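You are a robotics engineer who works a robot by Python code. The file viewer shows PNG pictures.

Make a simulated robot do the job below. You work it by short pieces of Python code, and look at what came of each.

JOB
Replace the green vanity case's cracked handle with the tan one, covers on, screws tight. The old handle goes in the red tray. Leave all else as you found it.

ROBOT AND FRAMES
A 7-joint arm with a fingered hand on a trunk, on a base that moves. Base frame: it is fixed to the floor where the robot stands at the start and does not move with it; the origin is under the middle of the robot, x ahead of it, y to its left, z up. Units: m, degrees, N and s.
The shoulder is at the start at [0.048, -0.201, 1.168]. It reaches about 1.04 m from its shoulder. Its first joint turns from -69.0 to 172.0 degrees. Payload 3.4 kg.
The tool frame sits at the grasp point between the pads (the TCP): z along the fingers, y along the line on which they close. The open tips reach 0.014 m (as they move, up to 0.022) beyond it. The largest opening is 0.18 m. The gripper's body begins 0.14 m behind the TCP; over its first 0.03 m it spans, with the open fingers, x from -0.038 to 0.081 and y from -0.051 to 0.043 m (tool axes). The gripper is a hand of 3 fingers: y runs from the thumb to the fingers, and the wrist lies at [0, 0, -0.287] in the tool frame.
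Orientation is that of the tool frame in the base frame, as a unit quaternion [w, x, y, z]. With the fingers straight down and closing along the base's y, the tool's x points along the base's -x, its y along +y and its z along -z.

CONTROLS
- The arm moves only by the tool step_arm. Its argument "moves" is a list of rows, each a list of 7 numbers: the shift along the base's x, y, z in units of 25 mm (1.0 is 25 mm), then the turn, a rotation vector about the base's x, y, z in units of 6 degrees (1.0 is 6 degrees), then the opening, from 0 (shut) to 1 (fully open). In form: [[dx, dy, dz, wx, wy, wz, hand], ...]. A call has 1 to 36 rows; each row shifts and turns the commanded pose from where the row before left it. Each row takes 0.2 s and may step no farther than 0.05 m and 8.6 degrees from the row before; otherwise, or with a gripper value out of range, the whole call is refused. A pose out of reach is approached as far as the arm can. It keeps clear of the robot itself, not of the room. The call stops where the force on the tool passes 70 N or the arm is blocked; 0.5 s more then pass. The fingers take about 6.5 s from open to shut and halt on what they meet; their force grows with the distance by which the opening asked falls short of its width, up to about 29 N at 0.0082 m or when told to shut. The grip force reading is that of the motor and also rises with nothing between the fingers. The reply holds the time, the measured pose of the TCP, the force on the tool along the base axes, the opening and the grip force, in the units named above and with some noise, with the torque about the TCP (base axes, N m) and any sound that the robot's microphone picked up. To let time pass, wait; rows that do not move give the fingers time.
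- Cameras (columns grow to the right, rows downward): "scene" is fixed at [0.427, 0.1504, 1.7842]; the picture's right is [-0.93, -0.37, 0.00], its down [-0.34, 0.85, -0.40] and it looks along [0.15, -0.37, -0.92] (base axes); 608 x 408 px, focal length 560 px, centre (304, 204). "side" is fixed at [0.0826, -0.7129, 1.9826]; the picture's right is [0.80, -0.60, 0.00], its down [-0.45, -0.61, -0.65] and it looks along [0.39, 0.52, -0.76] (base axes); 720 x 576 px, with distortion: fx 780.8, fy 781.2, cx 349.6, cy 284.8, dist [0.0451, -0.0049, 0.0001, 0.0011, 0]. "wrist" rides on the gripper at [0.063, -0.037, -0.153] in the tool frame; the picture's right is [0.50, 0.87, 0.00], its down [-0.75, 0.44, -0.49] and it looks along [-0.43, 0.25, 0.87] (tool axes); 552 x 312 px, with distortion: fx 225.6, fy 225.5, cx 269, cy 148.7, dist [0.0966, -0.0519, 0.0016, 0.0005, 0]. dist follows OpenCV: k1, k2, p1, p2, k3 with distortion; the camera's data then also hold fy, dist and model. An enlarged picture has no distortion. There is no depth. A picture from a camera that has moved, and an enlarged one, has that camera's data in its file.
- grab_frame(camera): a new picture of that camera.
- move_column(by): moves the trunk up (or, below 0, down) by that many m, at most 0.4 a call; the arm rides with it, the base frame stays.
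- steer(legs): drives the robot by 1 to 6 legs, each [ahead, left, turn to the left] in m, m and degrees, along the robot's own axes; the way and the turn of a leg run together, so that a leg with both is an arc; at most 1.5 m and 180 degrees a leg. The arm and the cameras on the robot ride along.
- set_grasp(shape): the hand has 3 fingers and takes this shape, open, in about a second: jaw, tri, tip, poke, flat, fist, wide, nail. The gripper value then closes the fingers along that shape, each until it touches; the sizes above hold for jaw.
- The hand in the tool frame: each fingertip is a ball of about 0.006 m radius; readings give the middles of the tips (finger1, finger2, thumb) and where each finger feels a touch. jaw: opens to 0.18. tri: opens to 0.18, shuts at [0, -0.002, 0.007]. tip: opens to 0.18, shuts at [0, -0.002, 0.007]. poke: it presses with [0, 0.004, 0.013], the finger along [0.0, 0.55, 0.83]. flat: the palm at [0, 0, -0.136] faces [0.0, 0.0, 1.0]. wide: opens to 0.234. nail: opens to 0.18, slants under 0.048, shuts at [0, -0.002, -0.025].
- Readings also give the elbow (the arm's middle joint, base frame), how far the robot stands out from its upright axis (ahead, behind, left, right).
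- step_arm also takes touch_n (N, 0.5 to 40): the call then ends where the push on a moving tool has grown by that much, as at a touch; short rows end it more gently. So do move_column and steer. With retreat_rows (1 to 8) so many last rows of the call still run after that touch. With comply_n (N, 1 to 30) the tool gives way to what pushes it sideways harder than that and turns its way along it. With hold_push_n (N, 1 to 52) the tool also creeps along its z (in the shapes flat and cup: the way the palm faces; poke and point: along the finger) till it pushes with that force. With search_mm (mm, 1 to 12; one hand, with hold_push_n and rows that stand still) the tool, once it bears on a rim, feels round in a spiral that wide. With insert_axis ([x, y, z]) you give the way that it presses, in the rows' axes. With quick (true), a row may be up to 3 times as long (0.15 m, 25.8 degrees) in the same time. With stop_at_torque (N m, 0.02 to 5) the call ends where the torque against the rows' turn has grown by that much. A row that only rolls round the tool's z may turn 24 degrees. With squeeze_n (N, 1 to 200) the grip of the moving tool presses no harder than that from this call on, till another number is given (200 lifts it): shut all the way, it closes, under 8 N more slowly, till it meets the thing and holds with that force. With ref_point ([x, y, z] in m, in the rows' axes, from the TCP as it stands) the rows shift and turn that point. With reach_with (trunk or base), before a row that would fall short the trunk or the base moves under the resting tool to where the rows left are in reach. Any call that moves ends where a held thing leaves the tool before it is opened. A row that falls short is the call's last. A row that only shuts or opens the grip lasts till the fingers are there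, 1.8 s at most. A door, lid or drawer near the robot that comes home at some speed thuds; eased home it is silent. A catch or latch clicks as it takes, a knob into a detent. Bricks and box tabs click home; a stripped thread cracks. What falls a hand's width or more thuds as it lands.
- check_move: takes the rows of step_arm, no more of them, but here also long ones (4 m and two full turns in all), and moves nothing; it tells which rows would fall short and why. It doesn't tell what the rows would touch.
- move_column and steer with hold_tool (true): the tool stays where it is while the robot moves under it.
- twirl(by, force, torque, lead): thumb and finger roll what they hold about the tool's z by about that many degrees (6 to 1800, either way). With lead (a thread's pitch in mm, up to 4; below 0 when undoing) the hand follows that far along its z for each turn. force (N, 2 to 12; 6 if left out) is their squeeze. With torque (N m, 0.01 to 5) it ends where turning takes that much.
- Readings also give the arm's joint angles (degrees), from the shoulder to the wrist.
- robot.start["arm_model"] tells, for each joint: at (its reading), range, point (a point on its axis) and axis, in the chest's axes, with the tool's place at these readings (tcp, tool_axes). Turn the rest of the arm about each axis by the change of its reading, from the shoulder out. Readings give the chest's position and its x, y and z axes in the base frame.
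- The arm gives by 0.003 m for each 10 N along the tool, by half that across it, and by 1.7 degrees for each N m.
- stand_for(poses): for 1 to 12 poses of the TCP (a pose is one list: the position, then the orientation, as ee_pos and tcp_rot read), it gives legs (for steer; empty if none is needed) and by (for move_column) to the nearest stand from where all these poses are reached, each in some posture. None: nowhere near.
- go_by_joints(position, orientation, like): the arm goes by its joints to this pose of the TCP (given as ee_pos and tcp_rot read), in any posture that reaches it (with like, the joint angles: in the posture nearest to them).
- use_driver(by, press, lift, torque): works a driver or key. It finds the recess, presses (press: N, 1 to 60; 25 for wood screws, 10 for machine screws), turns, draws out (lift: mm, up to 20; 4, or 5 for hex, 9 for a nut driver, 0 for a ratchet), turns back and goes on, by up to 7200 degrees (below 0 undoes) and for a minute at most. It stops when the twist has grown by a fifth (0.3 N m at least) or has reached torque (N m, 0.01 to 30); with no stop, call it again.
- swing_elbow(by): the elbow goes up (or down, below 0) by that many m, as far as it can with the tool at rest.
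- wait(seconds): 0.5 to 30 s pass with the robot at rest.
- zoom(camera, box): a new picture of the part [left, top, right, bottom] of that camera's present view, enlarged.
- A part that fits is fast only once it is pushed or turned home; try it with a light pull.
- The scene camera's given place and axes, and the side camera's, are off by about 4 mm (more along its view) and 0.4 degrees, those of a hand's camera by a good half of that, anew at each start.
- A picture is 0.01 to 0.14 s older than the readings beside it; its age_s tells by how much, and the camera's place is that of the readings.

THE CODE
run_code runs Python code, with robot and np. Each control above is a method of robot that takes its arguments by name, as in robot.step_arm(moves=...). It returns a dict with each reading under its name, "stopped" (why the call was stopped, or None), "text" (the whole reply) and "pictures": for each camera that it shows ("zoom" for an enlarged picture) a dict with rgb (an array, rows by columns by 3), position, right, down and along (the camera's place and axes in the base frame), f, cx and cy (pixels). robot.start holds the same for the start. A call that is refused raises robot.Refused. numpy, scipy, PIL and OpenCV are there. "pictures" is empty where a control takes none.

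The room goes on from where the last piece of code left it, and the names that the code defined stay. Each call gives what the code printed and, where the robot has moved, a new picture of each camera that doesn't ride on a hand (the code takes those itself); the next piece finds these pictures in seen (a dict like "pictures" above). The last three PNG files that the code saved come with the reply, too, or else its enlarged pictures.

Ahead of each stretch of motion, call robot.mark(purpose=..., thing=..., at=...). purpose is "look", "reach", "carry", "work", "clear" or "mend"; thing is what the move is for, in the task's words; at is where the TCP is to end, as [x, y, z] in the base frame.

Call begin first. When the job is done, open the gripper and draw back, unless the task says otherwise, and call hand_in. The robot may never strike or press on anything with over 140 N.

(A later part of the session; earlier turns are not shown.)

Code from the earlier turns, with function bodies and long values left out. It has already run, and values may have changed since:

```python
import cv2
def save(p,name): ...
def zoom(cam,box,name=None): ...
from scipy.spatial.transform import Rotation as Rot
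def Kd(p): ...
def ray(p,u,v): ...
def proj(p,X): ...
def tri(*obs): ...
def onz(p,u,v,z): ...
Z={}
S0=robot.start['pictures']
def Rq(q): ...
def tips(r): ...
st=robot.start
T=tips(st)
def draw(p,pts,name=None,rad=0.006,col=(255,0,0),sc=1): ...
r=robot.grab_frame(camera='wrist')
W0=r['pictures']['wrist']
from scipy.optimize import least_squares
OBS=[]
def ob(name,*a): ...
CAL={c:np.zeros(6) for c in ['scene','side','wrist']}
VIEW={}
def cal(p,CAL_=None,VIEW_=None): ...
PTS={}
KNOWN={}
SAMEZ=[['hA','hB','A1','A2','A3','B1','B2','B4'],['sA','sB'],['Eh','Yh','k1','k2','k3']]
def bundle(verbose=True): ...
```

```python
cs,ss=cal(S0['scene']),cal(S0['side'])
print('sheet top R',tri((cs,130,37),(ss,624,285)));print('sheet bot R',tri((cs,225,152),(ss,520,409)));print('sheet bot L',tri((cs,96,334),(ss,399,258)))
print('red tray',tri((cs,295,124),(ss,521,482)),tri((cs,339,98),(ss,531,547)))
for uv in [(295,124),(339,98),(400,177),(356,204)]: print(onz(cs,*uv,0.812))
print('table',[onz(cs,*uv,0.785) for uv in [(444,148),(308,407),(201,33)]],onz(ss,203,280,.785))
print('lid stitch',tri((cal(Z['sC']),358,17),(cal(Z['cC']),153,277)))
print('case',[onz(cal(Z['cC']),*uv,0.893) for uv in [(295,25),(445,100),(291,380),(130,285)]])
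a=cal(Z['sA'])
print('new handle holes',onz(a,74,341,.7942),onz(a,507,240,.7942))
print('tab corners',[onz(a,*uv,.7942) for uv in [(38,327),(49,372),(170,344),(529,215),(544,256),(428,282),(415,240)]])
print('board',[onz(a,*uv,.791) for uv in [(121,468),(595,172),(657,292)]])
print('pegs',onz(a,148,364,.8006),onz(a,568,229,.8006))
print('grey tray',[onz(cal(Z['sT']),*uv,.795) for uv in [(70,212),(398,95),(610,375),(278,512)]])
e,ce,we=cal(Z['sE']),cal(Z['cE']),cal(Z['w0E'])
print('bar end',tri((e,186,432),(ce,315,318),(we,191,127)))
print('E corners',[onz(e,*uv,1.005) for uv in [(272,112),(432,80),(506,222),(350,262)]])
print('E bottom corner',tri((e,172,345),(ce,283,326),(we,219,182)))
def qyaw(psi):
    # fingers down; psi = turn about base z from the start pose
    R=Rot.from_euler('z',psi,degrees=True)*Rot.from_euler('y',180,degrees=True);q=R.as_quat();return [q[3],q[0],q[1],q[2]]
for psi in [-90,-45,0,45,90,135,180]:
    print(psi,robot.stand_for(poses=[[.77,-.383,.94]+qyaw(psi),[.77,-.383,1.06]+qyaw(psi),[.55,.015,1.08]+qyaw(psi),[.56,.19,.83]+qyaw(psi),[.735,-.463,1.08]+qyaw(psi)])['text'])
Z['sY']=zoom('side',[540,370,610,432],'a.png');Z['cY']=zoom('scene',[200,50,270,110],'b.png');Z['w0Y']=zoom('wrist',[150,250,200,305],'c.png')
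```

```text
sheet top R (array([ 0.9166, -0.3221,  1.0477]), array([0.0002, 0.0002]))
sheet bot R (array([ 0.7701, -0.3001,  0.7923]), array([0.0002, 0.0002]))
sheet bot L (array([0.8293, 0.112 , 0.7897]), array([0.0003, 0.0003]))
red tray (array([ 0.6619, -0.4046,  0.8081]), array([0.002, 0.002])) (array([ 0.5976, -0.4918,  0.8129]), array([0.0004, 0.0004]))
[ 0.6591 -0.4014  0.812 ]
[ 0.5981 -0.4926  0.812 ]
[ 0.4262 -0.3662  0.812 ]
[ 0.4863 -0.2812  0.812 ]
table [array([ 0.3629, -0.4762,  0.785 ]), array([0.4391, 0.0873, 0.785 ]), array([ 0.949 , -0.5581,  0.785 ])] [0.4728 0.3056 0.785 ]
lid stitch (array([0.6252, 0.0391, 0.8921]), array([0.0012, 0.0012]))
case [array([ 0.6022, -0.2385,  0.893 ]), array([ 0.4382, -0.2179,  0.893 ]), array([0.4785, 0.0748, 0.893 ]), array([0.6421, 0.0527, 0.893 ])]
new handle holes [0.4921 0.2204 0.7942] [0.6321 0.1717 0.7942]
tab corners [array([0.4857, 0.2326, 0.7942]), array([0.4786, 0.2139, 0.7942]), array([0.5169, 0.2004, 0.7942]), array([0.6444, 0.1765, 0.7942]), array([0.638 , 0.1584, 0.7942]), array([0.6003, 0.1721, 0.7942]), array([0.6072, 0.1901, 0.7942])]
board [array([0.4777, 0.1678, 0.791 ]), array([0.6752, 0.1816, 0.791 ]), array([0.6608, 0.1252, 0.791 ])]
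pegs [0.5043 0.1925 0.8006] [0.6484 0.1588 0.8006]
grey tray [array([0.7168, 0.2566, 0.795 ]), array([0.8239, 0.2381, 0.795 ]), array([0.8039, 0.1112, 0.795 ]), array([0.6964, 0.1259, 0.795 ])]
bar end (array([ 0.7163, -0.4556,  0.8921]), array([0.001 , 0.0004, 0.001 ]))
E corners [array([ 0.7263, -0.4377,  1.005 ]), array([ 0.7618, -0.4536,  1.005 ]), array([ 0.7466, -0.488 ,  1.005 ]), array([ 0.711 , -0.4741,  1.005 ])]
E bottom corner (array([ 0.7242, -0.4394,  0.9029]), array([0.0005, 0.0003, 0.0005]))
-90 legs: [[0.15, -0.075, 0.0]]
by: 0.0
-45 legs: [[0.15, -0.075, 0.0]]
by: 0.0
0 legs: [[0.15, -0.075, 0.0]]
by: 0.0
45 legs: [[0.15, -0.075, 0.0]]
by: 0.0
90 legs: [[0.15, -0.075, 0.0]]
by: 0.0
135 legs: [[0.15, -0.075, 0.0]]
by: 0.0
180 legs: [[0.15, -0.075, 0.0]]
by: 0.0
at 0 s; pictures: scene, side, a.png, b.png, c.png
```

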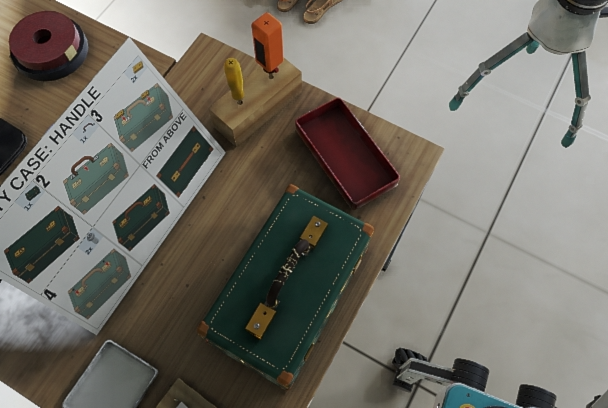

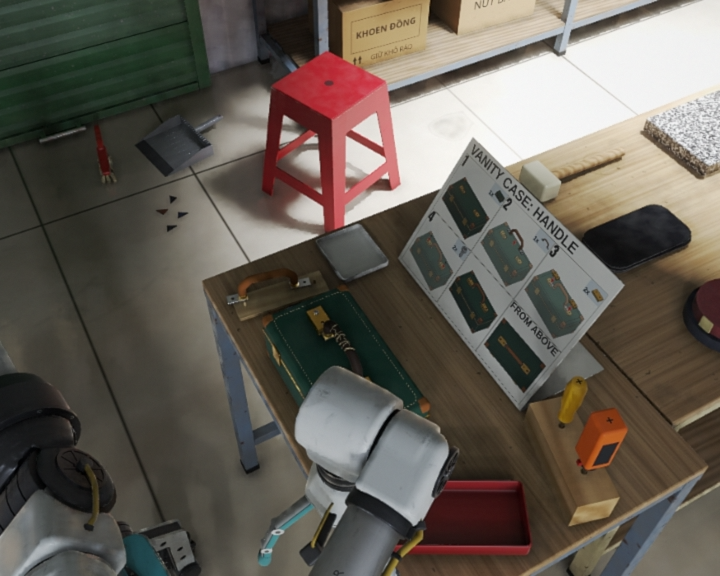

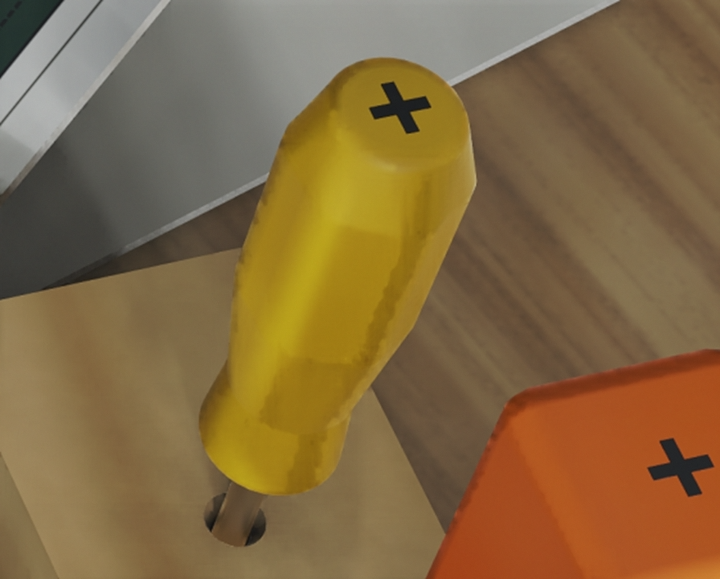

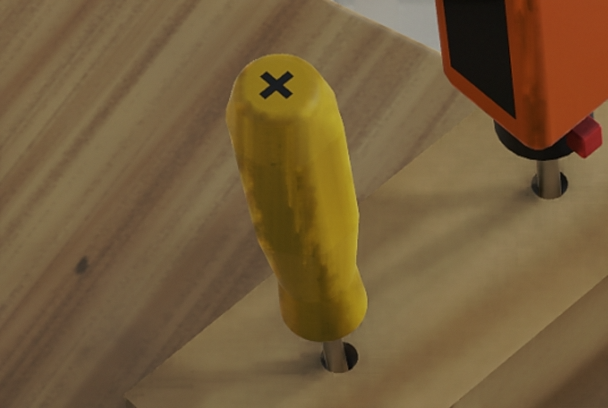

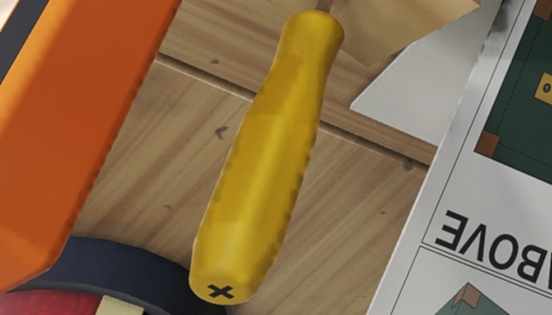

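```python
Z['sY']['cam']='side';Z['cY']['cam']='scene';Z['w0Y']['cam']='wrist';Z['w0Y']['view']='w0'
p=cal(Z['w0Y']);hsv=cv2.cvtColor(p['rgb'],cv2.COLOR_RGB2HSV);m=(hsv[...,0]>20)&(hsv[...,0]<30)&(hsv[...,1]>170)
Yt,Yh=PTS['Yt'],PTS['Yh']
for d in np.arange(0,0.11,0.005):
    X=Yt+(Yh-Yt)*d/np.linalg.norm(Yh-Yt);n=np.cross(X-p['position'],[0,0,1]);n/=np.linalg.norm(n)
    s=np.arange(-.025,.025,.0002);uv=proj(p,X+s[:,None]*n).round().astype(int)
    ok=(uv[:,1]>=0)&(uv[:,1]<m.shape[0]);k=s[ok][m[uv[ok,1],uv[ok,0]]]
    if len(k): print(round(d,3),round(k.max()-k.min(),4),round((k.max()+k.min())/2,4))
AM=robot.start['arm_model']
print(robot.check_move(moves=[[(.64-.3024)/.025,(.03)/.025,-.14/.025,0,0,0,.3]])['text'])
print(robot.check_move(moves=[[(.64-.3024)/.025,(.03)/.025,-.27/.025,0,0,0,.3]])['text'])
print(robot.check_move(moves=[[(.64-.3024)/.025,(.03)/.025,-.14/.025,0,0,15,.3]])['text'])
print(robot.check_move(moves=[[(.43-.3024)/.025,(.61)/.025,-.37/.025,0,0,0,.3]])['text'])
Z['x']=zoom('scene',[370,290,608,408],'a.png');Z['x']=zoom('side',[0,300,340,576],'b.png')
```

```text
0.0 0.0186 0.0007
0.005 0.0212 0.0014
0.01 0.0228 0.0016
0.015 0.025 0.0015
0.02 0.0262 0.0011
0.025 0.0268 0.001
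0.03 0.0264 0.001
0.035 0.0264 0.0008
0.04 0.0262 0.0009
0.045 0.0274 0.0003
0.05 0.0266 0.0007
0.055 0.0264 0.0004
0.06 0.0258 0.0009
0.065 0.0236 0.0006
0.07 0.022 0.0008
0.075 0.0202 0.0011
0.08 0.0194 0.0015
0.085 0.0178 0.0015
0.09 0.0176 0.0022
0.095 0.019 0.0025
0.1 0.0192 0.002
0.105 0.0156 0.001
every row is in reach
fingertips at the last pose, as now bent (base frame): [[0.556, -0.335, 0.94], [0.722, -0.334, 0.94], [0.639, -0.479, 0.94]]
every row is in reach
fingertips at the last pose, as now bent (base frame): [[0.556, -0.335, 0.81], [0.722, -0.334, 0.81], [0.639, -0.479, 0.81]]
every row is in reach
fingertips at the last pose, as now bent (base frame): [[0.591, -0.466, 0.94], [0.591, -0.3, 0.94], [0.735, -0.382, 0.94]]
would fall short: row 1 (row 1: joint 1, 2, 7 at its end (1 is at the shoulder); short by 0.291 m and 1.0 degrees; another posture of the arm reaches the last pose; with reach_with the robot looks for a place from which the rows are in reach)
fingertips at the last pose, as now bent (base frame): [[0.346, 0.245, 0.71], [0.512, 0.246, 0.71], [0.429, 0.101, 0.71]]
at 0 s; pictures: scene, side, a.png, b.png
```

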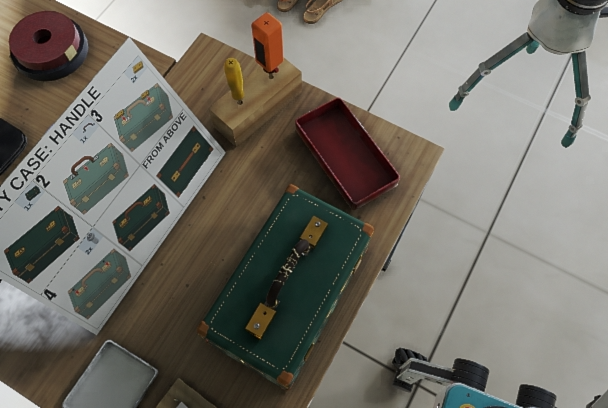

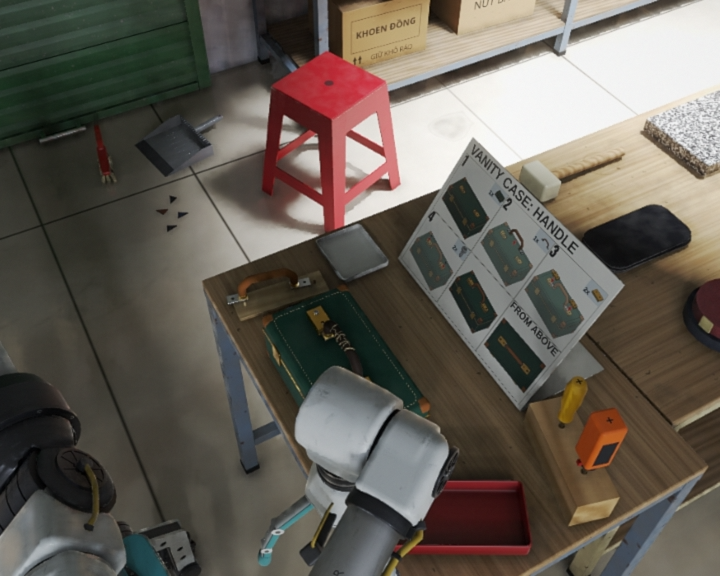

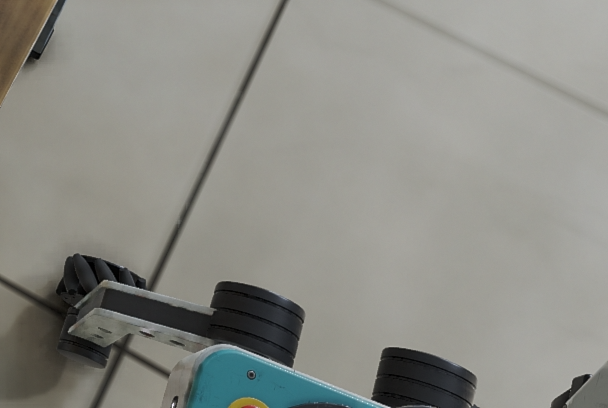

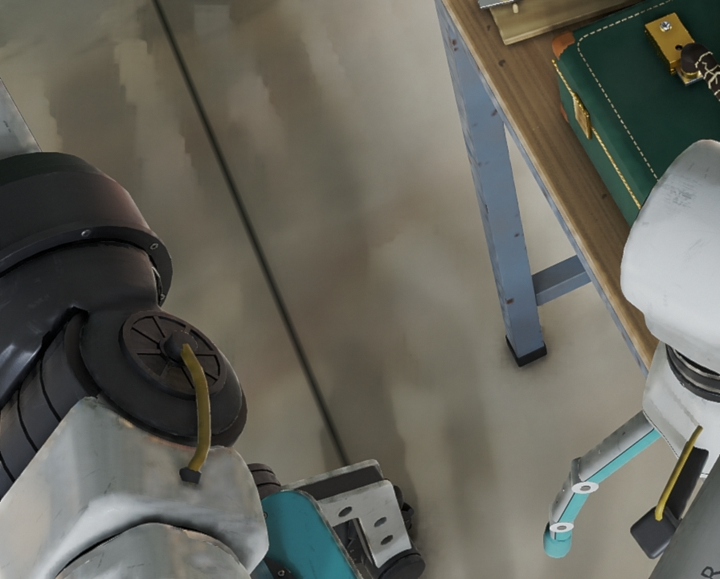

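```python
def Ryaw(psi): return Rot.from_euler('z',psi,degrees=True)*Rot.from_euler('y',180,degrees=True)
def fk(q):
    R=np.array(AM['tool_axes']).T.copy();p=np.array(AM['tcp'],float);el=np.array(AM['point'][3],float)
    for i in range(6,-1,-1):
        r=Rot.from_rotvec(np.array(AM['axis'][i])/np.linalg.norm(AM['axis'][i])*np.radians(q[i]-AM['at'][i]));c=np.array(AM['point'][i])
        p=c+r.apply(p-c);R=r.as_matrix()@R
        if i<3: el=c+r.apply(el-c)
    return p,R,el
path=[([.771,-.383,1.02],156),([.771,-.383,.94],156),([.771,-.383,1.10],156),([.528,-.179,1.07],156),([.555,.015,1.07],156),([.555,.015,.91],172),([.53,-.17,.91],112),([.54,-.08,.94],150),([.54,-.385,.84],200),([.55,-.1,1.0],170),([.562,.196,.95],160),([.562,.196,.84],160)]
for off in [(.13,0,0),(.13,0,.1),(.10,0,.1),(.13,0,.15),(.0,0,.1)]:
    cur=np.array(st['ee_pos']);ps=0;rows=[]
    for X,psi in path:
        X=np.array(X)-off;rows.append(list((X-cur)/.025)+[0,0,(psi-ps)/6,.3]);cur=X;ps=psi
    print(off,robot.check_move(moves=rows)['text'].split('\n')[0])
```

```text
(0.13, 0, 0) would fall short: row 5, 6, 7, 11, 12 (row 5: joint 2 at its end (1 is at the shoulder); short by 0.053 m and 0.0 degrees; another posture of the arm reaches the last pose; with reach_with the robot looks for a place from which the rows are in reach)
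(0.13, 0, 0.1) would fall short: row 5, 6, 7, 11, 12 (row 5: joint 1, 2 at its end (1 is at the shoulder); short by 0.049 m and 0.0 degrees; another posture of the arm reaches the last pose; with reach_with the robot looks for a place from which the rows are in reach)
(0.1, 0, 0.1) would fall short: row 5, 6, 7, 11, 12 (row 5: joint 1, 2 at its end (1 is at the shoulder); short by 0.053 m and 0.0 degrees; another posture of the arm reaches the last pose; with reach_with the robot looks for a place from which the rows are in reach)
(0.13, 0, 0.15) would fall short: row 5, 6, 7, 11, 12 (row 5: joint 1, 2 at its end (1 is at the shoulder); short by 0.052 m and 0.0 degrees; another posture of the arm reaches the last pose; with reach_with the robot looks for a place from which the rows are in reach)
(0.0, 0, 0.1) would fall short: row 1, 2, 3, 4, 5, 6, 7, 8, 11, 12 (row 1: joint 1, 2 at its end (1 is at the shoulder); short by 0.041 m and 12.0 degrees; another posture of the arm reaches the last pose; with reach_with the robot looks for a place from which the rows are in reach)
at 0 s; pictures: scene, side
```

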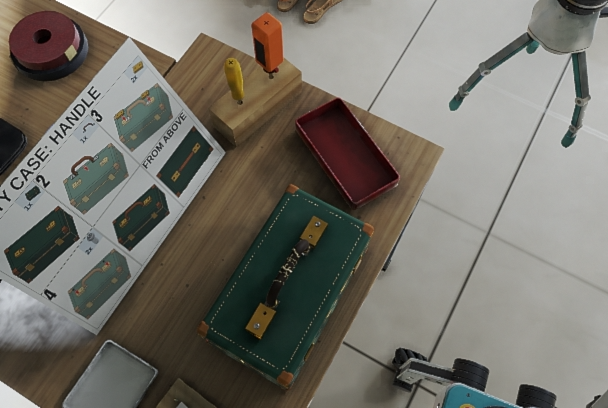

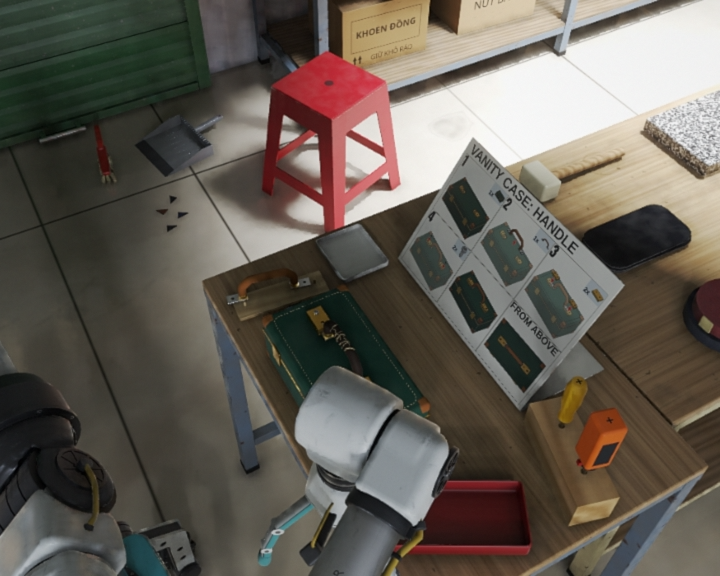

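```python
lim=np.array(AM['range'],float)
def ik(X,R,chestp,chestR,q0,elz=None):
    Xc=chestR.T@(np.array(X)-chestp);Rc=chestR.T@R.as_matrix()
    mid=lim.mean(1);hw=(lim[:,1]-lim[:,0])/2
    def f(q):
        p,Rr,el=fk(q)
        return np.r_[(p-Xc)*1000,Rot.from_matrix(Rr@Rc.T).as_rotvec()*300,((q-mid)/hw)**3*1.0]
    s=least_squares(f,q0,bounds=(lim[:,0],lim[:,1]));p,Rr,el=fk(s.x)
    return s.x,np.linalg.norm(p-Xc),chestp+chestR@el
cp=np.array(st['chest position']);cR=np.array(st['chest axes']).T
print(cp+cR@fk(st['joint angles'])[0],st['ee_pos'])
for off in [(.13,0,0),(.13,0,.1),(.11,0,.1)]:
    q=np.array([90,50,-60,70,0,90,0.]);print(off)
    for X,psi in path:
        q,e,el=ik(X,Ryaw(psi),cp+off,cR,q);print(X,psi,q.round(0),round(e,4),el.round(2))
```

```text
[ 0.3007 -0.4076  1.0901] [0.3024, -0.4131, 1.0852]
(0.13, 0, 0)
[0.771, -0.383, 1.02] 156 [ 116.   51. -105.   62.  -79.   97.  -56.] 0.0 [ 0.43 -0.48  1.26]
[0.771, -0.383, 0.94] 156 [ 107.   53. -101.   65.  -83.   92.  -54.] 0.0 [ 0.43 -0.49  1.21]
[0.771, -0.383, 1.1] 156 [ 124.   47. -109.   55.  -76.  103.  -59.] 0.0 [ 0.43 -0.46  1.3 ]
[0.528, -0.179, 1.07] 156 [128.  56. -99. 116. -66.  98.  -6.] 0.0 [ 0.39 -0.5   1.29]
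[0.555, 0.015, 1.07] 156 [ 126.   25. -100.  102.  -62.   89.    8.] 0.0 [ 0.49 -0.34  1.35]
[0.555, 0.015, 0.91] 172 [ 109.   25. -102.  108.  -80.   81.   -2.] 0.0 [ 0.53 -0.34  1.25]
[0.53, -0.17, 0.91] 112 [107.  57. -99. 122. -84.  87.  43.] 0.0 [ 0.41 -0.51  1.21]
[0.54, -0.08, 0.94] 150 [ 112.   41. -101.  117.  -78.   85.   14.] 0.0 [ 0.48 -0.43  1.25]
[0.54, -0.385, 0.84] 200 [ 74.  85. -74. 113. -94.  86. -82.] 0.0 [ 0.24 -0.58  1.15]
[0.55, -0.1, 1.0] 170 [ 119.   44. -101.  114.  -72.   89.  -11.] 0.0 [ 0.45 -0.44  1.29]
[0.562, 0.196, 0.95] 160 [ 112.   -2. -100.   83.  -72.   82.   12.] 0.0 [ 0.55 -0.16  1.28]
[0.562, 0.196, 0.84] 160 [  99.   -2. -101.   83.  -85.   80.   14.] 0.0 [ 0.56 -0.16  1.19]
(0.13, 0, 0.1)
[0.771, -0.383, 1.02] 156 [104.  53. -99.  66. -84.  90. -54.] 0.0 [ 0.43 -0.49  1.3 ]
[0.771, -0.383, 0.94] 156 [ 94.  53. -95.  66. -88.  84. -54.] 0.0 [ 0.43 -0.49  1.26]
[0.771, -0.383, 1.1] 156 [ 114.   52. -104.   63.  -80.   96.  -55.] 0.0 [ 0.43 -0.48  1.35]
[0.528, -0.179, 1.07] 156 [115.  58. -99. 122. -77.  91.  -3.] 0.0 [ 0.4  -0.51  1.34]
[0.555, 0.015, 1.07] 156 [ 116.   26. -101.  107.  -73.   83.   12.] 0.0 [ 0.52 -0.34  1.39]
[0.555, 0.015, 0.91] 172 [  97.   25. -103.  107.  -92.   78.    0.] 0.0 [ 0.54 -0.33  1.27]
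[0.53, -0.17, 0.91] 112 [ 92.  56. -98. 121. -97.  82.  44.] 0.0 [ 0.42 -0.5   1.25]
[0.54, -0.08, 0.94] 150 [ 100.   41. -102.  117.  -91.   81.   16.] 0.0 [ 0.49 -0.43  1.29]
[0.54, -0.385, 0.84] 200 [  60.   81.  -73.  109. -101.   75.  -82.] 0.0 [ 0.26 -0.58  1.23]
[0.55, -0.1, 1.0] 170 [ 107.   44. -101.  117.  -84.   84.   -8.] 0.0 [ 0.47 -0.45  1.32]
[0.562, 0.196, 0.95] 160 [ 100.   -2. -101.   83.  -84.   80.   14.] 0.0 [ 0.56 -0.16  1.3 ]
[0.562, 0.196, 0.84] 160 [  86.   -2. -101.   79.  -97.   78.   13.] 0.0 [ 0.56 -0.15  1.2 ]
(0.11, 0, 0.1)
[0.771, -0.383, 1.02] 156 [ 104.   50. -100.   60.  -84.   90.  -56.] 0.0 [ 0.43 -0.48  1.3 ]
[0.771, -0.383, 0.94] 156 [ 94.  50. -95.  60. -87.  84. -56.] 0.0 [ 0.43 -0.48  1.26]
[0.771, -0.383, 1.1] 156 [ 113.   48. -104.   57.  -80.   96.  -58.] 0.0 [ 0.43 -0.47  1.35]
[0.528, -0.179, 1.07] 156 [ 115.   57. -100.  118.  -77.   91.   -6.] 0.0 [ 0.38 -0.51  1.34]
[0.555, 0.015, 1.07] 156 [ 116.   25. -101.  103.  -73.   83.    9.] 0.0 [ 0.5  -0.34  1.39]
[0.555, 0.015, 0.91] 172 [  97.   25. -103.  103.  -91.   78.   -3.] 0.0 [ 0.52 -0.33  1.27]
[0.53, -0.17, 0.91] 112 [ 92.  55. -98. 118. -96.  82.  41.] 0.0 [ 0.4  -0.5   1.25]
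[0.54, -0.08, 0.94] 150 [  99.   40. -101.  114.  -91.   81.   13.] 0.0 [ 0.47 -0.43  1.29]
[0.54, -0.385, 0.84] 200 [  64.   79.  -76.  106. -100.   75.  -83.] 0.0 [ 0.25 -0.57  1.22]
[0.55, -0.1, 1.0] 170 [ 107.   43. -101.  113.  -84.   84.  -11.] 0.0 [ 0.45 -0.44  1.32]
[0.562, 0.196, 0.95] 160 [ 100.   -2. -100.   80.  -84.   80.   11.] 0.0 [ 0.54 -0.16  1.29]
[0.562, 0.196, 0.84] 160 [  86.   -3. -100.   76.  -97.   78.   10.] 0.0 [ 0.54 -0.15  1.2 ]
at 0 s; pictures: none, as the robot has not moved
```

```python
LAST={}
def show(r,extra=()):
    global LAST
    LAST=r
    R=Rq(r['tcp_rot']);d=(R*Ryaw(0).inv()).as_euler('zyx',degrees=True)
    print('t',r['time_s'],'pos',r['ee_pos'],'psi/tilt',d.round(1),'F',r['contact_force'],'T',r['torque'],'gap',r['finger_gap'],'gf',r['gripper_force'],'stopped',r['stopped'])
    for k in extra: print(' ',k,r.get(k))
q1,e,el=ik([.71,-.383,1.10],Ryaw(156),cp+[.13,0,0],cR,np.array([120,49,-107,58,-77,100,-58.]))
q0=np.array(st['joint angles'])
for s in np.linspace(0,1,6):
    p_,R_,_=fk(q0+(q1-q0)*s);print(cp+[.13,0,0]+cR@p_,(cR@R_)[:,2])
robot.mark(purpose='reach',thing='yellow screwdriver',at=[0.771,-0.383,0.945])
r=robot.steer(legs=[[0.13,0,0]]);show(r,['robot x, y, heading'])
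if r['stopped'] is None:
    def wpic(view):
        p=robot.grab_frame(camera='wrist')['pictures']['wrist'];p['cam']='wrist';p['view']=view;return p
    W1=wpic('w1')
    def zat(base,X,w,name=None):
        u,v=proj(cal(base),X)[0];H,Wd=base['rgb'].shape[:2];h=w*H/Wd
        u=min(max(u,w/2),Wd-w/2);v=min(max(v,h/2),H-h/2)
        p=zoom(base['cam'],[float(u-w/2),float(v-h/2),float(u+w/2),float(v+h/2)],name);p['cam']=base['cam']
        if 'view' in base: p['view']=base['view']
        return p
    Z['w1C']=zat(W1,(PTS['sA']+PTS['sB'])/2,120,'b.png')
    r=robot.go_by_joints(position=[.71,-.383,1.10],orientation=qyaw(156),like=[float(x) for x in q1]);show(r,['joint angles','elbow'])
    W2=wpic('w2');draw(cal(W2),[PTS[k] for k in ['Yt','Et','Yh','Eh','sA','sB']],'a.png',sc=2,rad=.004)
```

```text
[ 0.4307 -0.4076  1.0901] [ 0.0017 -0.0051 -1.0001]
[ 0.481  -0.413   1.0638] [ 0.0306  0.1948 -0.9805]
[ 0.5417 -0.399   1.042 ] [ 0.0156  0.3064 -0.9519]
[ 0.6046 -0.3767  1.0351] [-0.0204  0.3095 -0.9508]
[ 0.6625 -0.3653  1.0508] [-0.0352  0.2018 -0.9789]
[ 0.71   -0.383   1.1001] [-0.      0.     -1.0001]
t 1.5 pos [0.434, -0.4146, 1.086] psi/tilt [-0.   0.2  0.1] F [0.1, -1.2, 0.7] T [0.0, -0.01, -0.02] gap 0.1798 gf 0.0 stopped None
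  robot x, y, heading [0.1288, 0.0015, -0.2]
t 5.4 pos [0.7119, -0.3844, 1.0977] psi/tilt [155.8   0.3   0.2] F [-0.3, 1.4, 0.0] T [0.01, 0.01, 0.0] gap 0.1798 gf 0.1 stopped None
  joint angles [127.0, 55.9, -105.3, 72.1, -77.0, 106.0, -50.4]
  elbow [0.389, -0.5045, 1.2838]
at 5 s; pictures: scene, side, b.png, a.png
```

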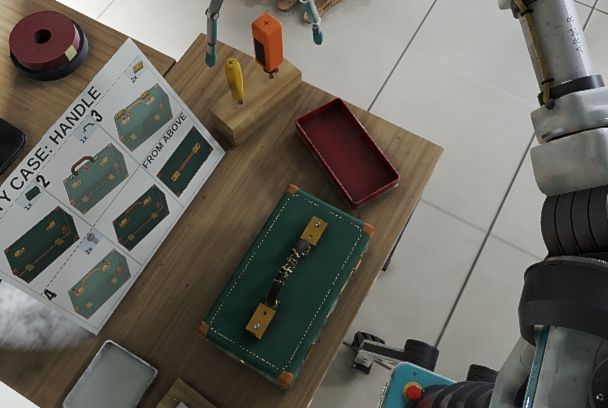

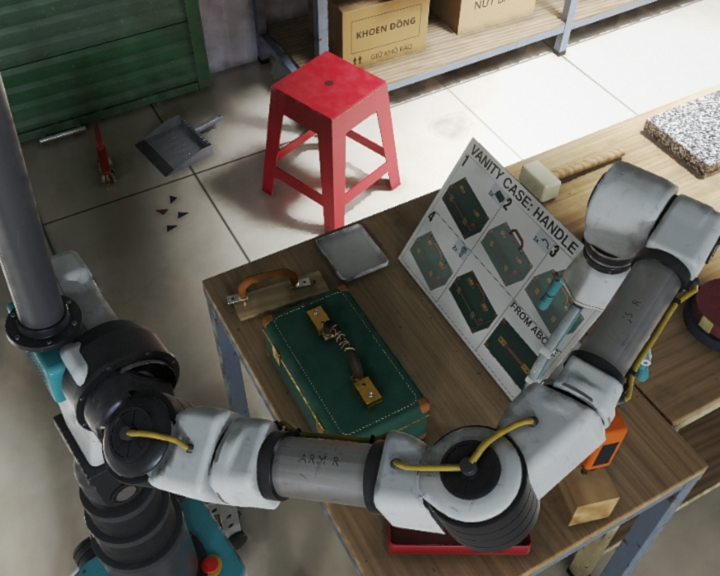

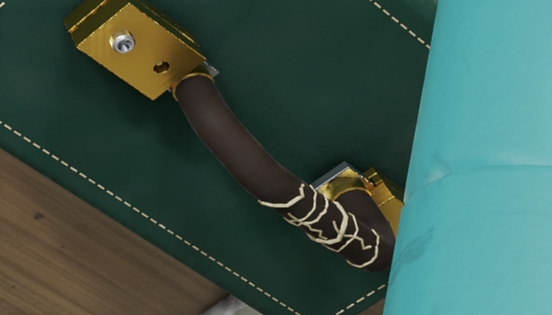

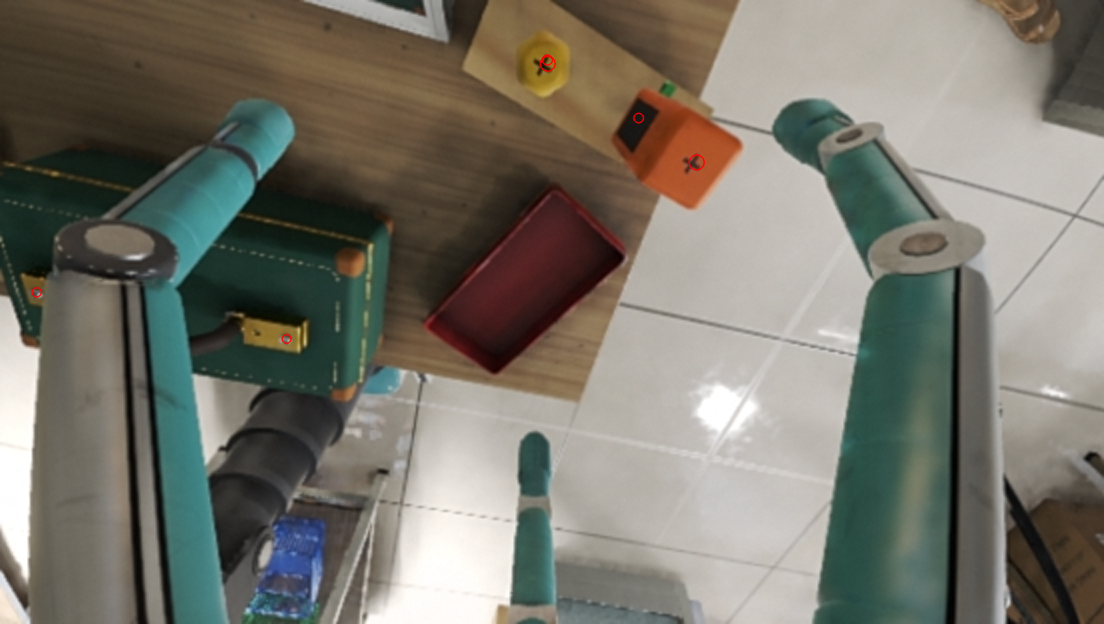

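```python
Z['w2Y']=zat(W2,PTS['Yt'],110,'a.png');Z['w2E']=zat(W2,PTS['Et']-[0,0,.03],140,'b.png');Z['w2B']=zat(W2,PTS['sB'],92,'c.png')
```

```text
at 5 s; pictures: a.png, b.png, c.png
```

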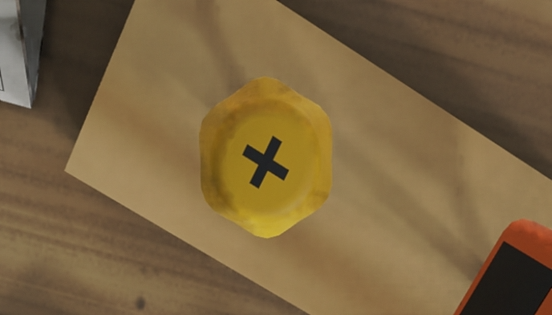

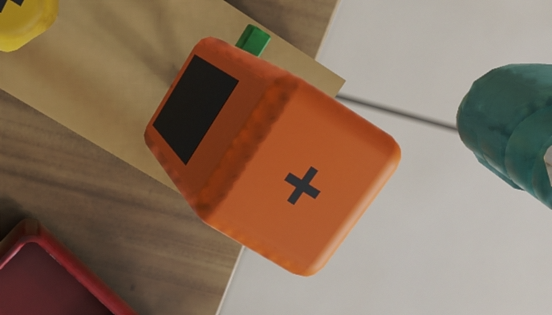

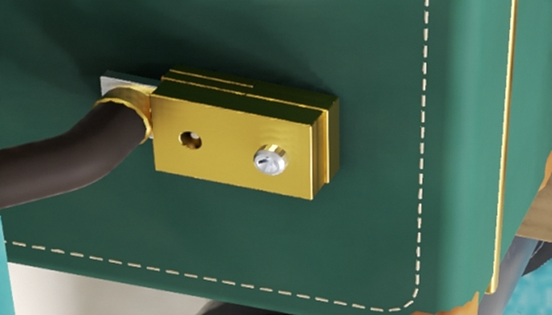

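```python
SC,SS=S0['scene'],S0['side']
Z['sB']=zat(SS,PTS['hB'],100,'a.png');Z['w2A']=zat(W2,PTS['sA'],92,'b.png')
```

```text
at 5 s; pictures: a.png, b.png
```

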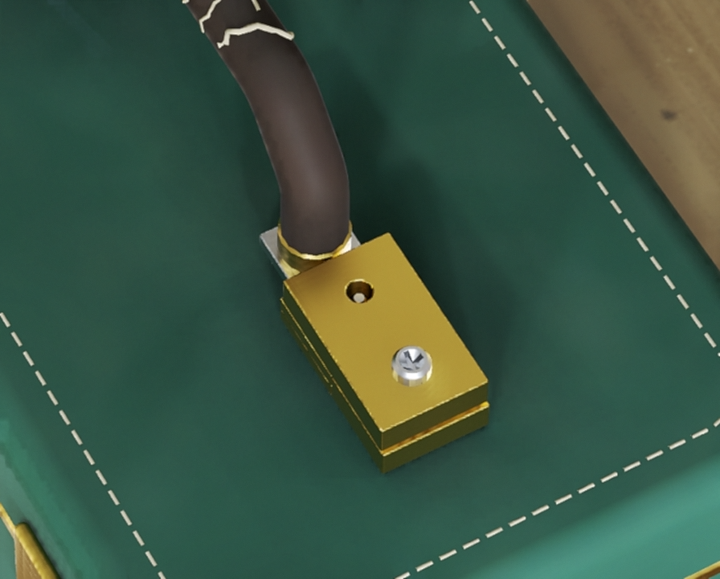

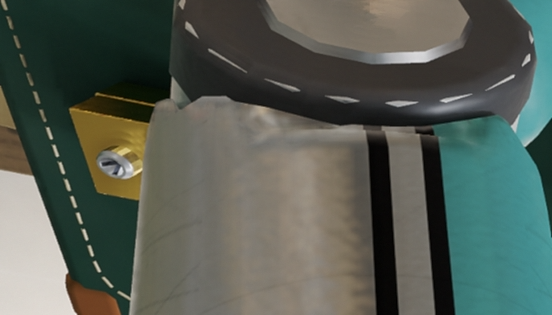

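```python
ob('Yt',(Z['w2Y'],265.5,162));ob('k1',(Z['w2Y'],65,171));ob('Et',(Z['w2E'],302.5,185.5));ob('k3',(Z['w2E'],345.5,81))
ob('sB',(Z['w2B'],268.5,162.5),(Z['sB'],412,362),(Z['w1C'],122,43.5));ob('hB',(Z['w2B'],190,140),(Z['sB'],359,291),(Z['w1C'],161.5,67))
ob('B1',(Z['w2B'],312.5,125.5),(Z['sB'],487.5,380),(Z['w1C'],75,45.5));ob('B2',(Z['w2B'],311,199.5),(Z['sB'],382,431));ob('B4',(Z['w2B'],150,94),(Z['sB'],388,233),(Z['w1C'],154,100))
ob('B3',(Z['w2B'],156,171),(Z['sB'],285,281),(Z['cB'],332,236));SAMEZ[0].append('B3')
ob('sA',(Z['w2A'],114,165));ob('A1',(Z['w2A'],69,107));ob('A2',(Z['w2A'],97.5,193))
bundle()
p=cal(Z['w2Y']);c=onz(p,266,157,.957)
for uv in [(266,77),(329,115),(329,197),(265,238),(203,200),(203,120)]:
    d=onz(p,*uv,.957)-c;print(np.degrees(np.arctan2(d[1],d[0])).round(1),np.linalg.norm(d).round(4))
print(c)
```

```text
scene [ 2.6551 -3.616  -0.1516] [-0.1103  0.249   0.058 ]
side [-0.1268 -2.597  -0.6655] [ 0.1265  0.0402 -0.1709]
wrist [ 1.4813 -0.7478  2.4086] [ 0.0449 -0.1048 -0.0696]
w0 [-0.006  -0.0483  0.035 ] [ 0.0259 -0.0047 -0.0932]
w1 [0.0391 0.0325 0.0037] [-0.0097  0.0067  0.0082]
w2 [ 0.0104 -0.0071 -0.0158] [-0.0072 -0.0223  0.066 ]
A1 [0.5688 0.0234 0.9095] sd [0.9 1.5 2.7] res [0.2, 1.0, 0.3, 0.8]
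A2 [0.5413 0.0272 0.9095] sd [0.9 1.5 2.7] res [0.9, 0.5, 0.5, 0.4]
A3 [ 0.5351 -0.0177  0.9097] sd [0.8 1.3 2.7] res [1.8, 1.6]
B1 [ 0.5384 -0.1912  0.9094] sd [0.5 0.8 2.7] res [0.5, 0.2, 1.6, 1.2, 1.0]
B2 [ 0.5112 -0.1873  0.9094] sd [0.5 0.8 2.7] res [0.6, 0.8, 0.5, 0.7]
B3 [ 0.5175 -0.1427  0.9098] sd [0.6 0.9 2.7] res [1.0, 0.5, 0.2]
B4 [ 0.5447 -0.1464  0.9097] sd [0.6 0.9 2.7] res [2.3, 0.6, 0.8, 1.0, 1.8]
Eh [ 0.734  -0.4614  0.8532] sd [1.  0.7 2.9] res [0.4, 0.8, 0.2]
Et [ 0.7347 -0.4626  1.0089] sd [0.8 0.7 2.5] res [0.5, 0.9, 0.7, 0.3]
Yh [ 0.7671 -0.3832  0.8533] sd [1.  0.7 3. ] res [0.4, 0.7, 0.2]
Yt [ 0.7698 -0.3819  0.9791] sd [0.9 0.6 2.6] res [0.3, 0.1, 0.3, 0.2]
hA [ 0.5502 -0.009   0.9095] sd [0.8 1.3 2.7] res [0.3, 0.3]
hB [ 0.5297 -0.1549  0.9096] sd [0.6 0.9 2.7] res [0.3, 0.6, 0.1, 0.4, 0.3]
k1 [ 0.7545 -0.3219  0.8534] sd [0.9 0.7 2.9] res [0.1, 2.2, 0.5, 0.5]
k2 [ 0.6816 -0.496   0.8533] sd [0.9 0.8 3. ] res [0.1, 0.3]
k3 [ 0.7452 -0.5232  0.8531] sd [1.  0.8 2.9] res [0.2, 0.7, 0.8]
peg [0.6474 0.1593 0.8013] sd [1.3 2.1 3.3] res [0.4, 0.3]
sA [0.5535 0.0148 0.9129] sd [0.9 1.4 2.7] res [0.9, 0.4, 0.4, 0.3]
sB [ 0.5265 -0.1788  0.9129] sd [0.5 0.8 2.7] res [0.6, 0.4, 0.6, 0.8, 1.0]
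tab [0.6371 0.1589 0.7949] sd [1.3 2.1 3.4] res [0.5, 0.4]
tc [ 0.9489 -0.561   0.7825] sd [2.2 1.5 3.6] res [0.3, 0.3]
6.2 0.0156
-53.3 0.0163
-113.6 0.0166
-174.6 0.0169
127.3 0.0169
68.3 0.0159
[ 0.7697 -0.382   0.957 ]
at 5 s; pictures: none, as the robot has not moved
```

```python
def linefit(P0,obs,z):
    def f(x):
        Q=np.r_[x,z];res=[]
        for p,u,v in obs:
            a,b=proj(cal(p),[P0,Q]);d=(b-a)/np.linalg.norm(b-a);w=np.array([u,v])-a;res.append(d[0]*w[1]-d[1]*w[0])
        return res
    s=least_squares(f,P0[:2],x_scale=1e-3);return np.r_[s.x,z],s.fun
Q,res=linefit(PTS['Yt'],[(Z['cY'],333,345),(Z['cY'],337,365),(Z['sY'],244,489),(Z['sY'],232,528),(Z['w0E'],359,221),(Z['w0E'],369,188)],.853)
up=(PTS['Yt']-Q)/np.linalg.norm(PTS['Yt']-Q);print(Q,res,up)
def tilt(up): return Rot.from_rotvec(np.cross([0,0,1],up))
from scipy.spatial.transform import Slerp
CMD={'p':np.array(LAST['ee_pos']),'R':Rq(LAST['tcp_rot']),'g':1.0}
def sync():
    CMD['p']=np.array(LAST['ee_pos']);CMD['R']=Rq(LAST['tcp_rot'])
def rounded(P,rad):
    out=[P[0]]
    for a,b,c in zip(P[:-2],P[1:-1],P[2:]):
        la,lc=np.linalg.norm(a-b),np.linalg.norm(c-b)
        A=b+(a-b)*min(rad/la,.5);C=b+(c-b)*min(rad/lc,.5)
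        for t in np.linspace(0,1,12): out.append((1-t)**2*A+2*t*(1-t)*b+t*t*C)
    out.append(P[-1]);return np.array(out)
def plan(X,R=None,gap=None,via=(),step=.035,n=None,rad=.05,rwin=(0,1),gfrom=0,hold=0,ease=True):
    R=CMD['R'] if R is None else R;g=CMD['g'] if gap is None else gap/.18
    P=rounded([CMD['p']]+[np.array(v,float) for v in via]+[np.array(X,float)],rad)
    L=np.r_[0,np.cumsum(np.linalg.norm(np.diff(P,axis=0),axis=1))];rv=(R*CMD['R'].inv()).as_rotvec()
    for N in range(n or 1,200):
        t=np.linspace(0,1,N+1);s=t-0.6*np.sin(2*np.pi*t)/(2*np.pi) if ease else t
        pts=np.stack([np.interp(s*L[-1],L,P[:,i]) for i in range(3)],1);a=np.clip((s-rwin[0])/(rwin[1]-rwin[0]),0,1)
        d=np.diff(pts,axis=0);w=np.degrees(np.diff(a)[:,None]*rv)
        if np.linalg.norm(d,axis=1).max()<=step+1e-9 and np.linalg.norm(w,axis=1).max()<=8.3: break
    rows=[[float(x) for x in np.r_[d[i]/.025,w[i]/6,g if s[i+1]>=gfrom else CMD['g']]] for i in range(N)]+[[0,0,0,0,0,0,float(g)]]*hold
    return rows,np.array(X,float),R,g
def go(X,R=None,gap=None,via=(),step=.035,n=None,rad=.05,rwin=(0,1),gfrom=0,hold=0,ease=True,extra=(),**kw):
    rows,X,R,g=plan(X,R,gap,via,step,n,rad,rwin,gfrom,hold,ease)
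    assert len(rows)<=36,len(rows)
    c=robot.check_move(moves=rows)['text']
    assert c.startswith('every row'),c
    r=robot.step_arm(moves=rows,**kw);show(r,extra);CMD.update(p=X,R=R,g=g)
    known={'stopped','text','time_s','ee_pos','tcp_rot','contact_force','torque','finger_gap','gripper_force','shape','fingertips','joint angles','elbow','trunk travel left (down, up)','robot x, y, heading','stands out','chest position','chest axes','pictures'}
    for k in r:
        if k not in known and k not in extra: print('  *',k,r[k])
    print('  rows',len(rows),'err mm',((np.array(r['ee_pos'])-X)*1e3).round(1),'deg',np.degrees((Rq(r['tcp_rot'])*R.inv()).as_rotvec()).round(2))
    if r['stopped']: sync()
    return r
RY=tilt(up)*Ryaw(126.5)
r=go(PTS['Yt']+up*.045,RY,gap=.05,via=[[.765,-.382,1.08]],n=20,extra=['fingertips','joint angles'])
print(r['text']);print(r['pictures'].keys())
W3=wpic('w3');draw(cal(W3),[PTS[k] for k in ['Yt','Et','Yh','Eh','sA','sB']]+list(tips(r)),'a.png',sc=2,rad=.006)
Z['w3Y']=zat(W3,PTS['Yt']-[0,0,.04],200,'b.png');Z['w3B']=zat(W3,PTS['sB'],92,'c.png')
```

```text
[ 0.7674 -0.3828  0.853 ] [-0.2399  0.1079  1.6778 -1.7188  1.226  -0.5848] [0.0189 0.0076 0.9998]
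t 10.5 pos [0.7689, -0.3809, 1.0277] psi/tilt [126.8   1.   -0.4] F [-0.4, 0.0, 0.6] T [0.0, -0.03, 0.02] gap 0.05 gf 0.1 stopped None
  fingertips [[0.0268, 0.0164, 0.0076], [-0.0273, 0.0162, 0.0071], [-0.0001, -0.0305, 0.0072]]
  joint angles [118.6, 50.1, -106.6, 63.2, -78.2, 98.6, -25.2]
  * joints allow a turn about the tool's z of [200.0, -140.0]
  rows 20 err mm [-1.8  0.6  3.6] deg [ 0.03 -0.11  0.27]
time_s: 10.5
ee_pos: [0.7689, -0.3809, 1.0277]
tcp_rot: [0.007, 0.894, -0.448, -0.006]
contact_force: [-0.4, 0.0, 0.6]
torque: [0.0, -0.03, 0.02]
finger_gap: 0.05
gripper_force: 0.1
shape: jaw
fingertips: [[0.0268, 0.0164, 0.0076], [-0.0273, 0.0162, 0.0071], [-0.0001, -0.0305, 0.0072]]
joint angles: [118.6, 50.1, -106.6, 63.2, -78.2, 98.6, -25.2]
elbow: [0.4315, -0.4738, 1.2647]
joints allow a turn about the tool's z of: [200.0, -140.0]
trunk travel left (down, up): [-0.276, 0.266]
robot x, y, heading: [0.1286, 0.0015, -0.2]
stands out: [0.734, 0.272, 0.237, 0.559]
chest position: [0.1656, -0.0065, 1.1686]
chest axes: [[0.995, -0.0009, -0.0995], [0.0015, 1.0, 0.0053], [0.0995, -0.0054, 0.995]]
dict_keys([])
at 11 s; pictures: scene, side, a.png, b.png, c.png
```

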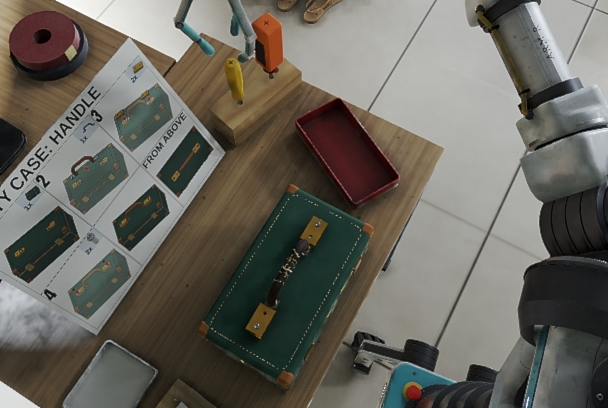

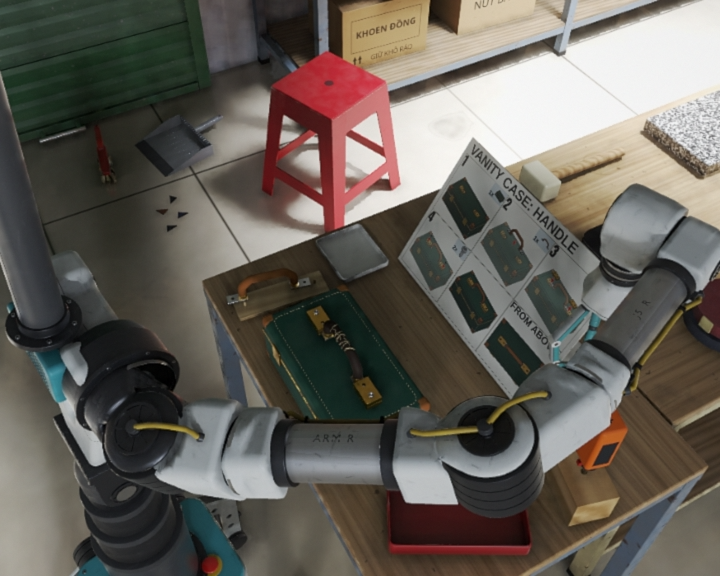

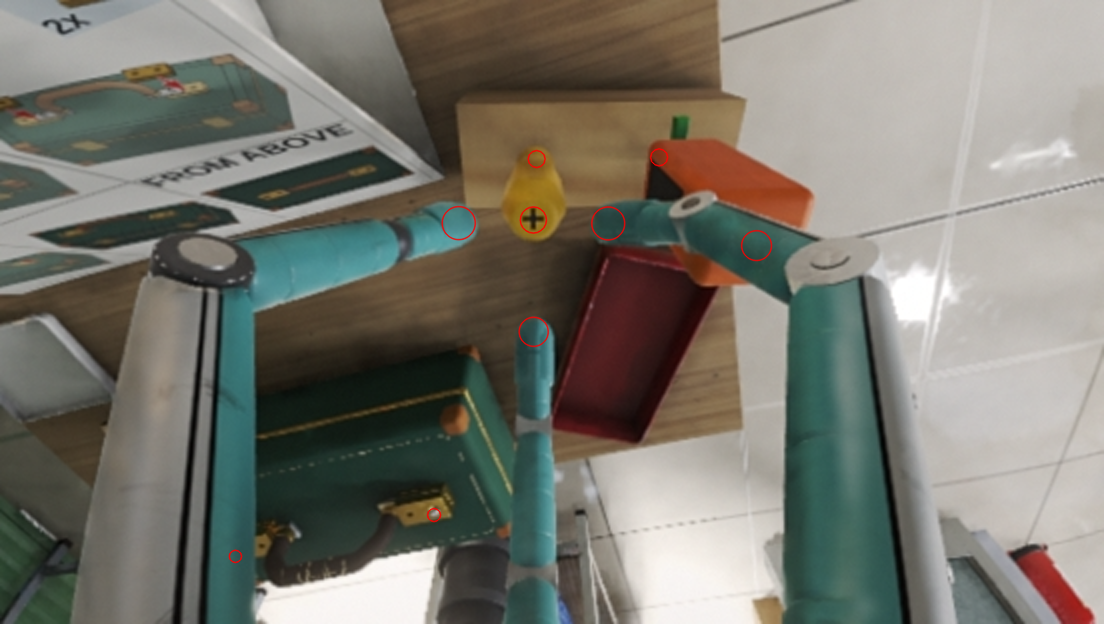

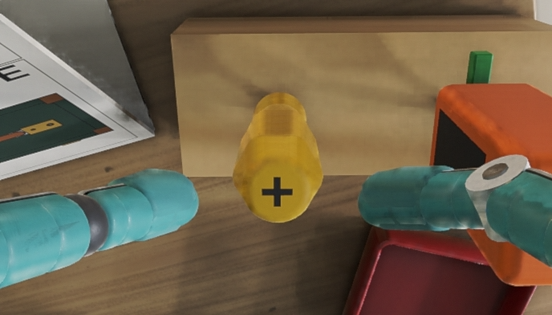

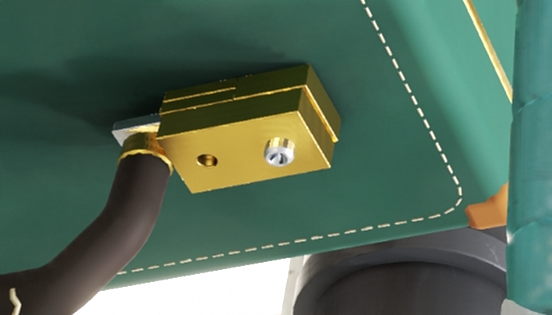

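```python
ob('Yt',(Z['w3Y'],277,191.5));ob('k1',(Z['w3Y'],183.5,176));ob('sB',(Z['w3B'],279,157));ob('hB',(Z['w3B'],207.5,160.5));ob('B1',(Z['w3B'],298,111));ob('B2',(Z['w3B'],331,167));ob('B3',(Z['w3B'],192,193));ob('B4',(Z['w3B'],156,138))
for i in range(3):
    p=wpic('t');print(p['position'],p['along'])
print(W3['position'],W2['position'])
bundle()
Z['c3']=zoom('scene',[165,0,295,87],'a.png');Z['c3']['cam']='scene'
draw(cal(Z['c3']),tips(LAST),'a.png')
# finger joints in the finger's own radial plane
Rt=Rq(LAST['tcp_rot']);P=np.array(LAST['ee_pos'])
def onplane(p,u,v,P0,n):
    o,r_=ray(p,u,v);return o+r_*((P0-o)@n)/(r_@n)
for uv in [(205,258),(402,238),(477,222)]:
    X=onplane(cal(W3),uv[0]/2,uv[1]/2,P+Rt.apply([.008 if uv[0]<300 else 0,0,0]),Rt.apply([1,0,0]));print(Rt.inv().apply(X-P))
```

```text
[ 0.8372 -0.4095  1.1781] [-0.4651  0.1867 -0.8653]
[ 0.8372 -0.4095  1.1781] [-0.4651  0.1867 -0.8653]
[ 0.8372 -0.4095  1.1781] [-0.4651  0.1867 -0.8653]
[ 0.8372 -0.4095  1.1781] [ 0.7839 -0.378   1.2506]
scene [ 2.721  -3.4358 -0.3027] [-0.0864  0.2467  0.0456]
side [-0.1684 -2.5615 -0.8616] [ 0.1291  0.0433 -0.1974]
wrist [ 1.4847 -0.8276  2.1831] [ 0.0025 -0.1336 -0.0705]
w0 [-0.0097 -0.0638  0.0914] [ 0.048   0.0031 -0.1115]
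w1 [0.052  0.0007 0.0066] [0.0081 0.0121 0.0004]
w2 [ 0.055  -0.0004  0.0221] [0.0128 0.0176 0.0625]
w3 [-0.0535  0.0379 -0.0993] [-0.0712 -0.0606  0.0238]
A1 [0.5688 0.0232 0.9096] sd [0.8 1.1 2.4] res [0.2, 1.0, 0.3, 0.8]
A2 [0.5412 0.027  0.9097] sd [0.8 1.1 2.4] res [1.0, 0.5, 0.5, 0.4]
A3 [ 0.535  -0.0179  0.9098] sd [0.8 1.  2.4] res [1.8, 1.6]
B1 [ 0.5385 -0.1914  0.9096] sd [0.5 0.6 2.4] res [0.5, 0.3, 1.5, 1.3, 1.0, 0.2]
B2 [ 0.5112 -0.1875  0.9096] sd [0.5 0.6 2.4] res [0.7, 0.8, 0.7, 0.6, 0.6]
B3 [ 0.5176 -0.1428  0.9099] sd [0.5 0.7 2.4] res [1.3, 0.6, 0.1, 0.9]
B4 [ 0.5448 -0.1465  0.9098] sd [0.5 0.7 2.4] res [2.3, 0.8, 0.4, 1.1, 1.9, 0.8]
Eh [ 0.7341 -0.4615  0.8536] sd [0.8 0.6 2.6] res [0.5, 0.8, 0.3]
Et [ 0.7348 -0.4627  1.0092] sd [0.7 0.6 2.3] res [0.6, 0.9, 0.7, 0.2]
Yh [ 0.7671 -0.3833  0.8537] sd [0.8 0.6 2.6] res [0.4, 0.7, 0.2]
Yt [ 0.7699 -0.3819  0.9795] sd [0.7 0.6 2.4] res [0.3, 0.1, 0.4, 0.1, 0.3]
hA [ 0.5502 -0.0092  0.9097] sd [0.8 1.  2.4] res [0.3, 0.2]
hB [ 0.5297 -0.155   0.9098] sd [0.5 0.7 2.4] res [0.4, 0.7, 0.1, 0.2, 0.3, 0.6]
k1 [ 0.7546 -0.3219  0.8538] sd [0.7 0.6 2.6] res [0.1, 2.3, 0.4, 0.3, 0.6]
k2 [ 0.6817 -0.4962  0.8536] sd [0.8 0.7 2.6] res [0.1, 0.3]
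k3 [ 0.7452 -0.5233  0.8535] sd [0.9 0.8 2.6] res [0.2, 0.7, 0.8]
peg [0.6473 0.1591 0.8015] sd [1.2 1.6 3. ] res [0.4, 0.3]
sA [0.5535 0.0147 0.9131] sd [0.8 1.1 2.4] res [0.9, 0.4, 0.4, 0.4]
sB [ 0.5265 -0.1789  0.9132] sd [0.5 0.6 2.4] res [0.8, 0.4, 0.3, 0.8, 1.2, 0.7]
tab [0.637  0.1588 0.7951] sd [1.2 1.6 3.1] res [0.5, 0.4]
tc [ 0.949  -0.5611  0.783 ] sd [2.  1.4 3.2] res [0.3, 0.3]
[ 0.008  -0.0653 -0.0788]
[-0.     -0.0432 -0.0248]
[-0.     -0.0243  0.0152]
at 11 s; pictures: a.png
```

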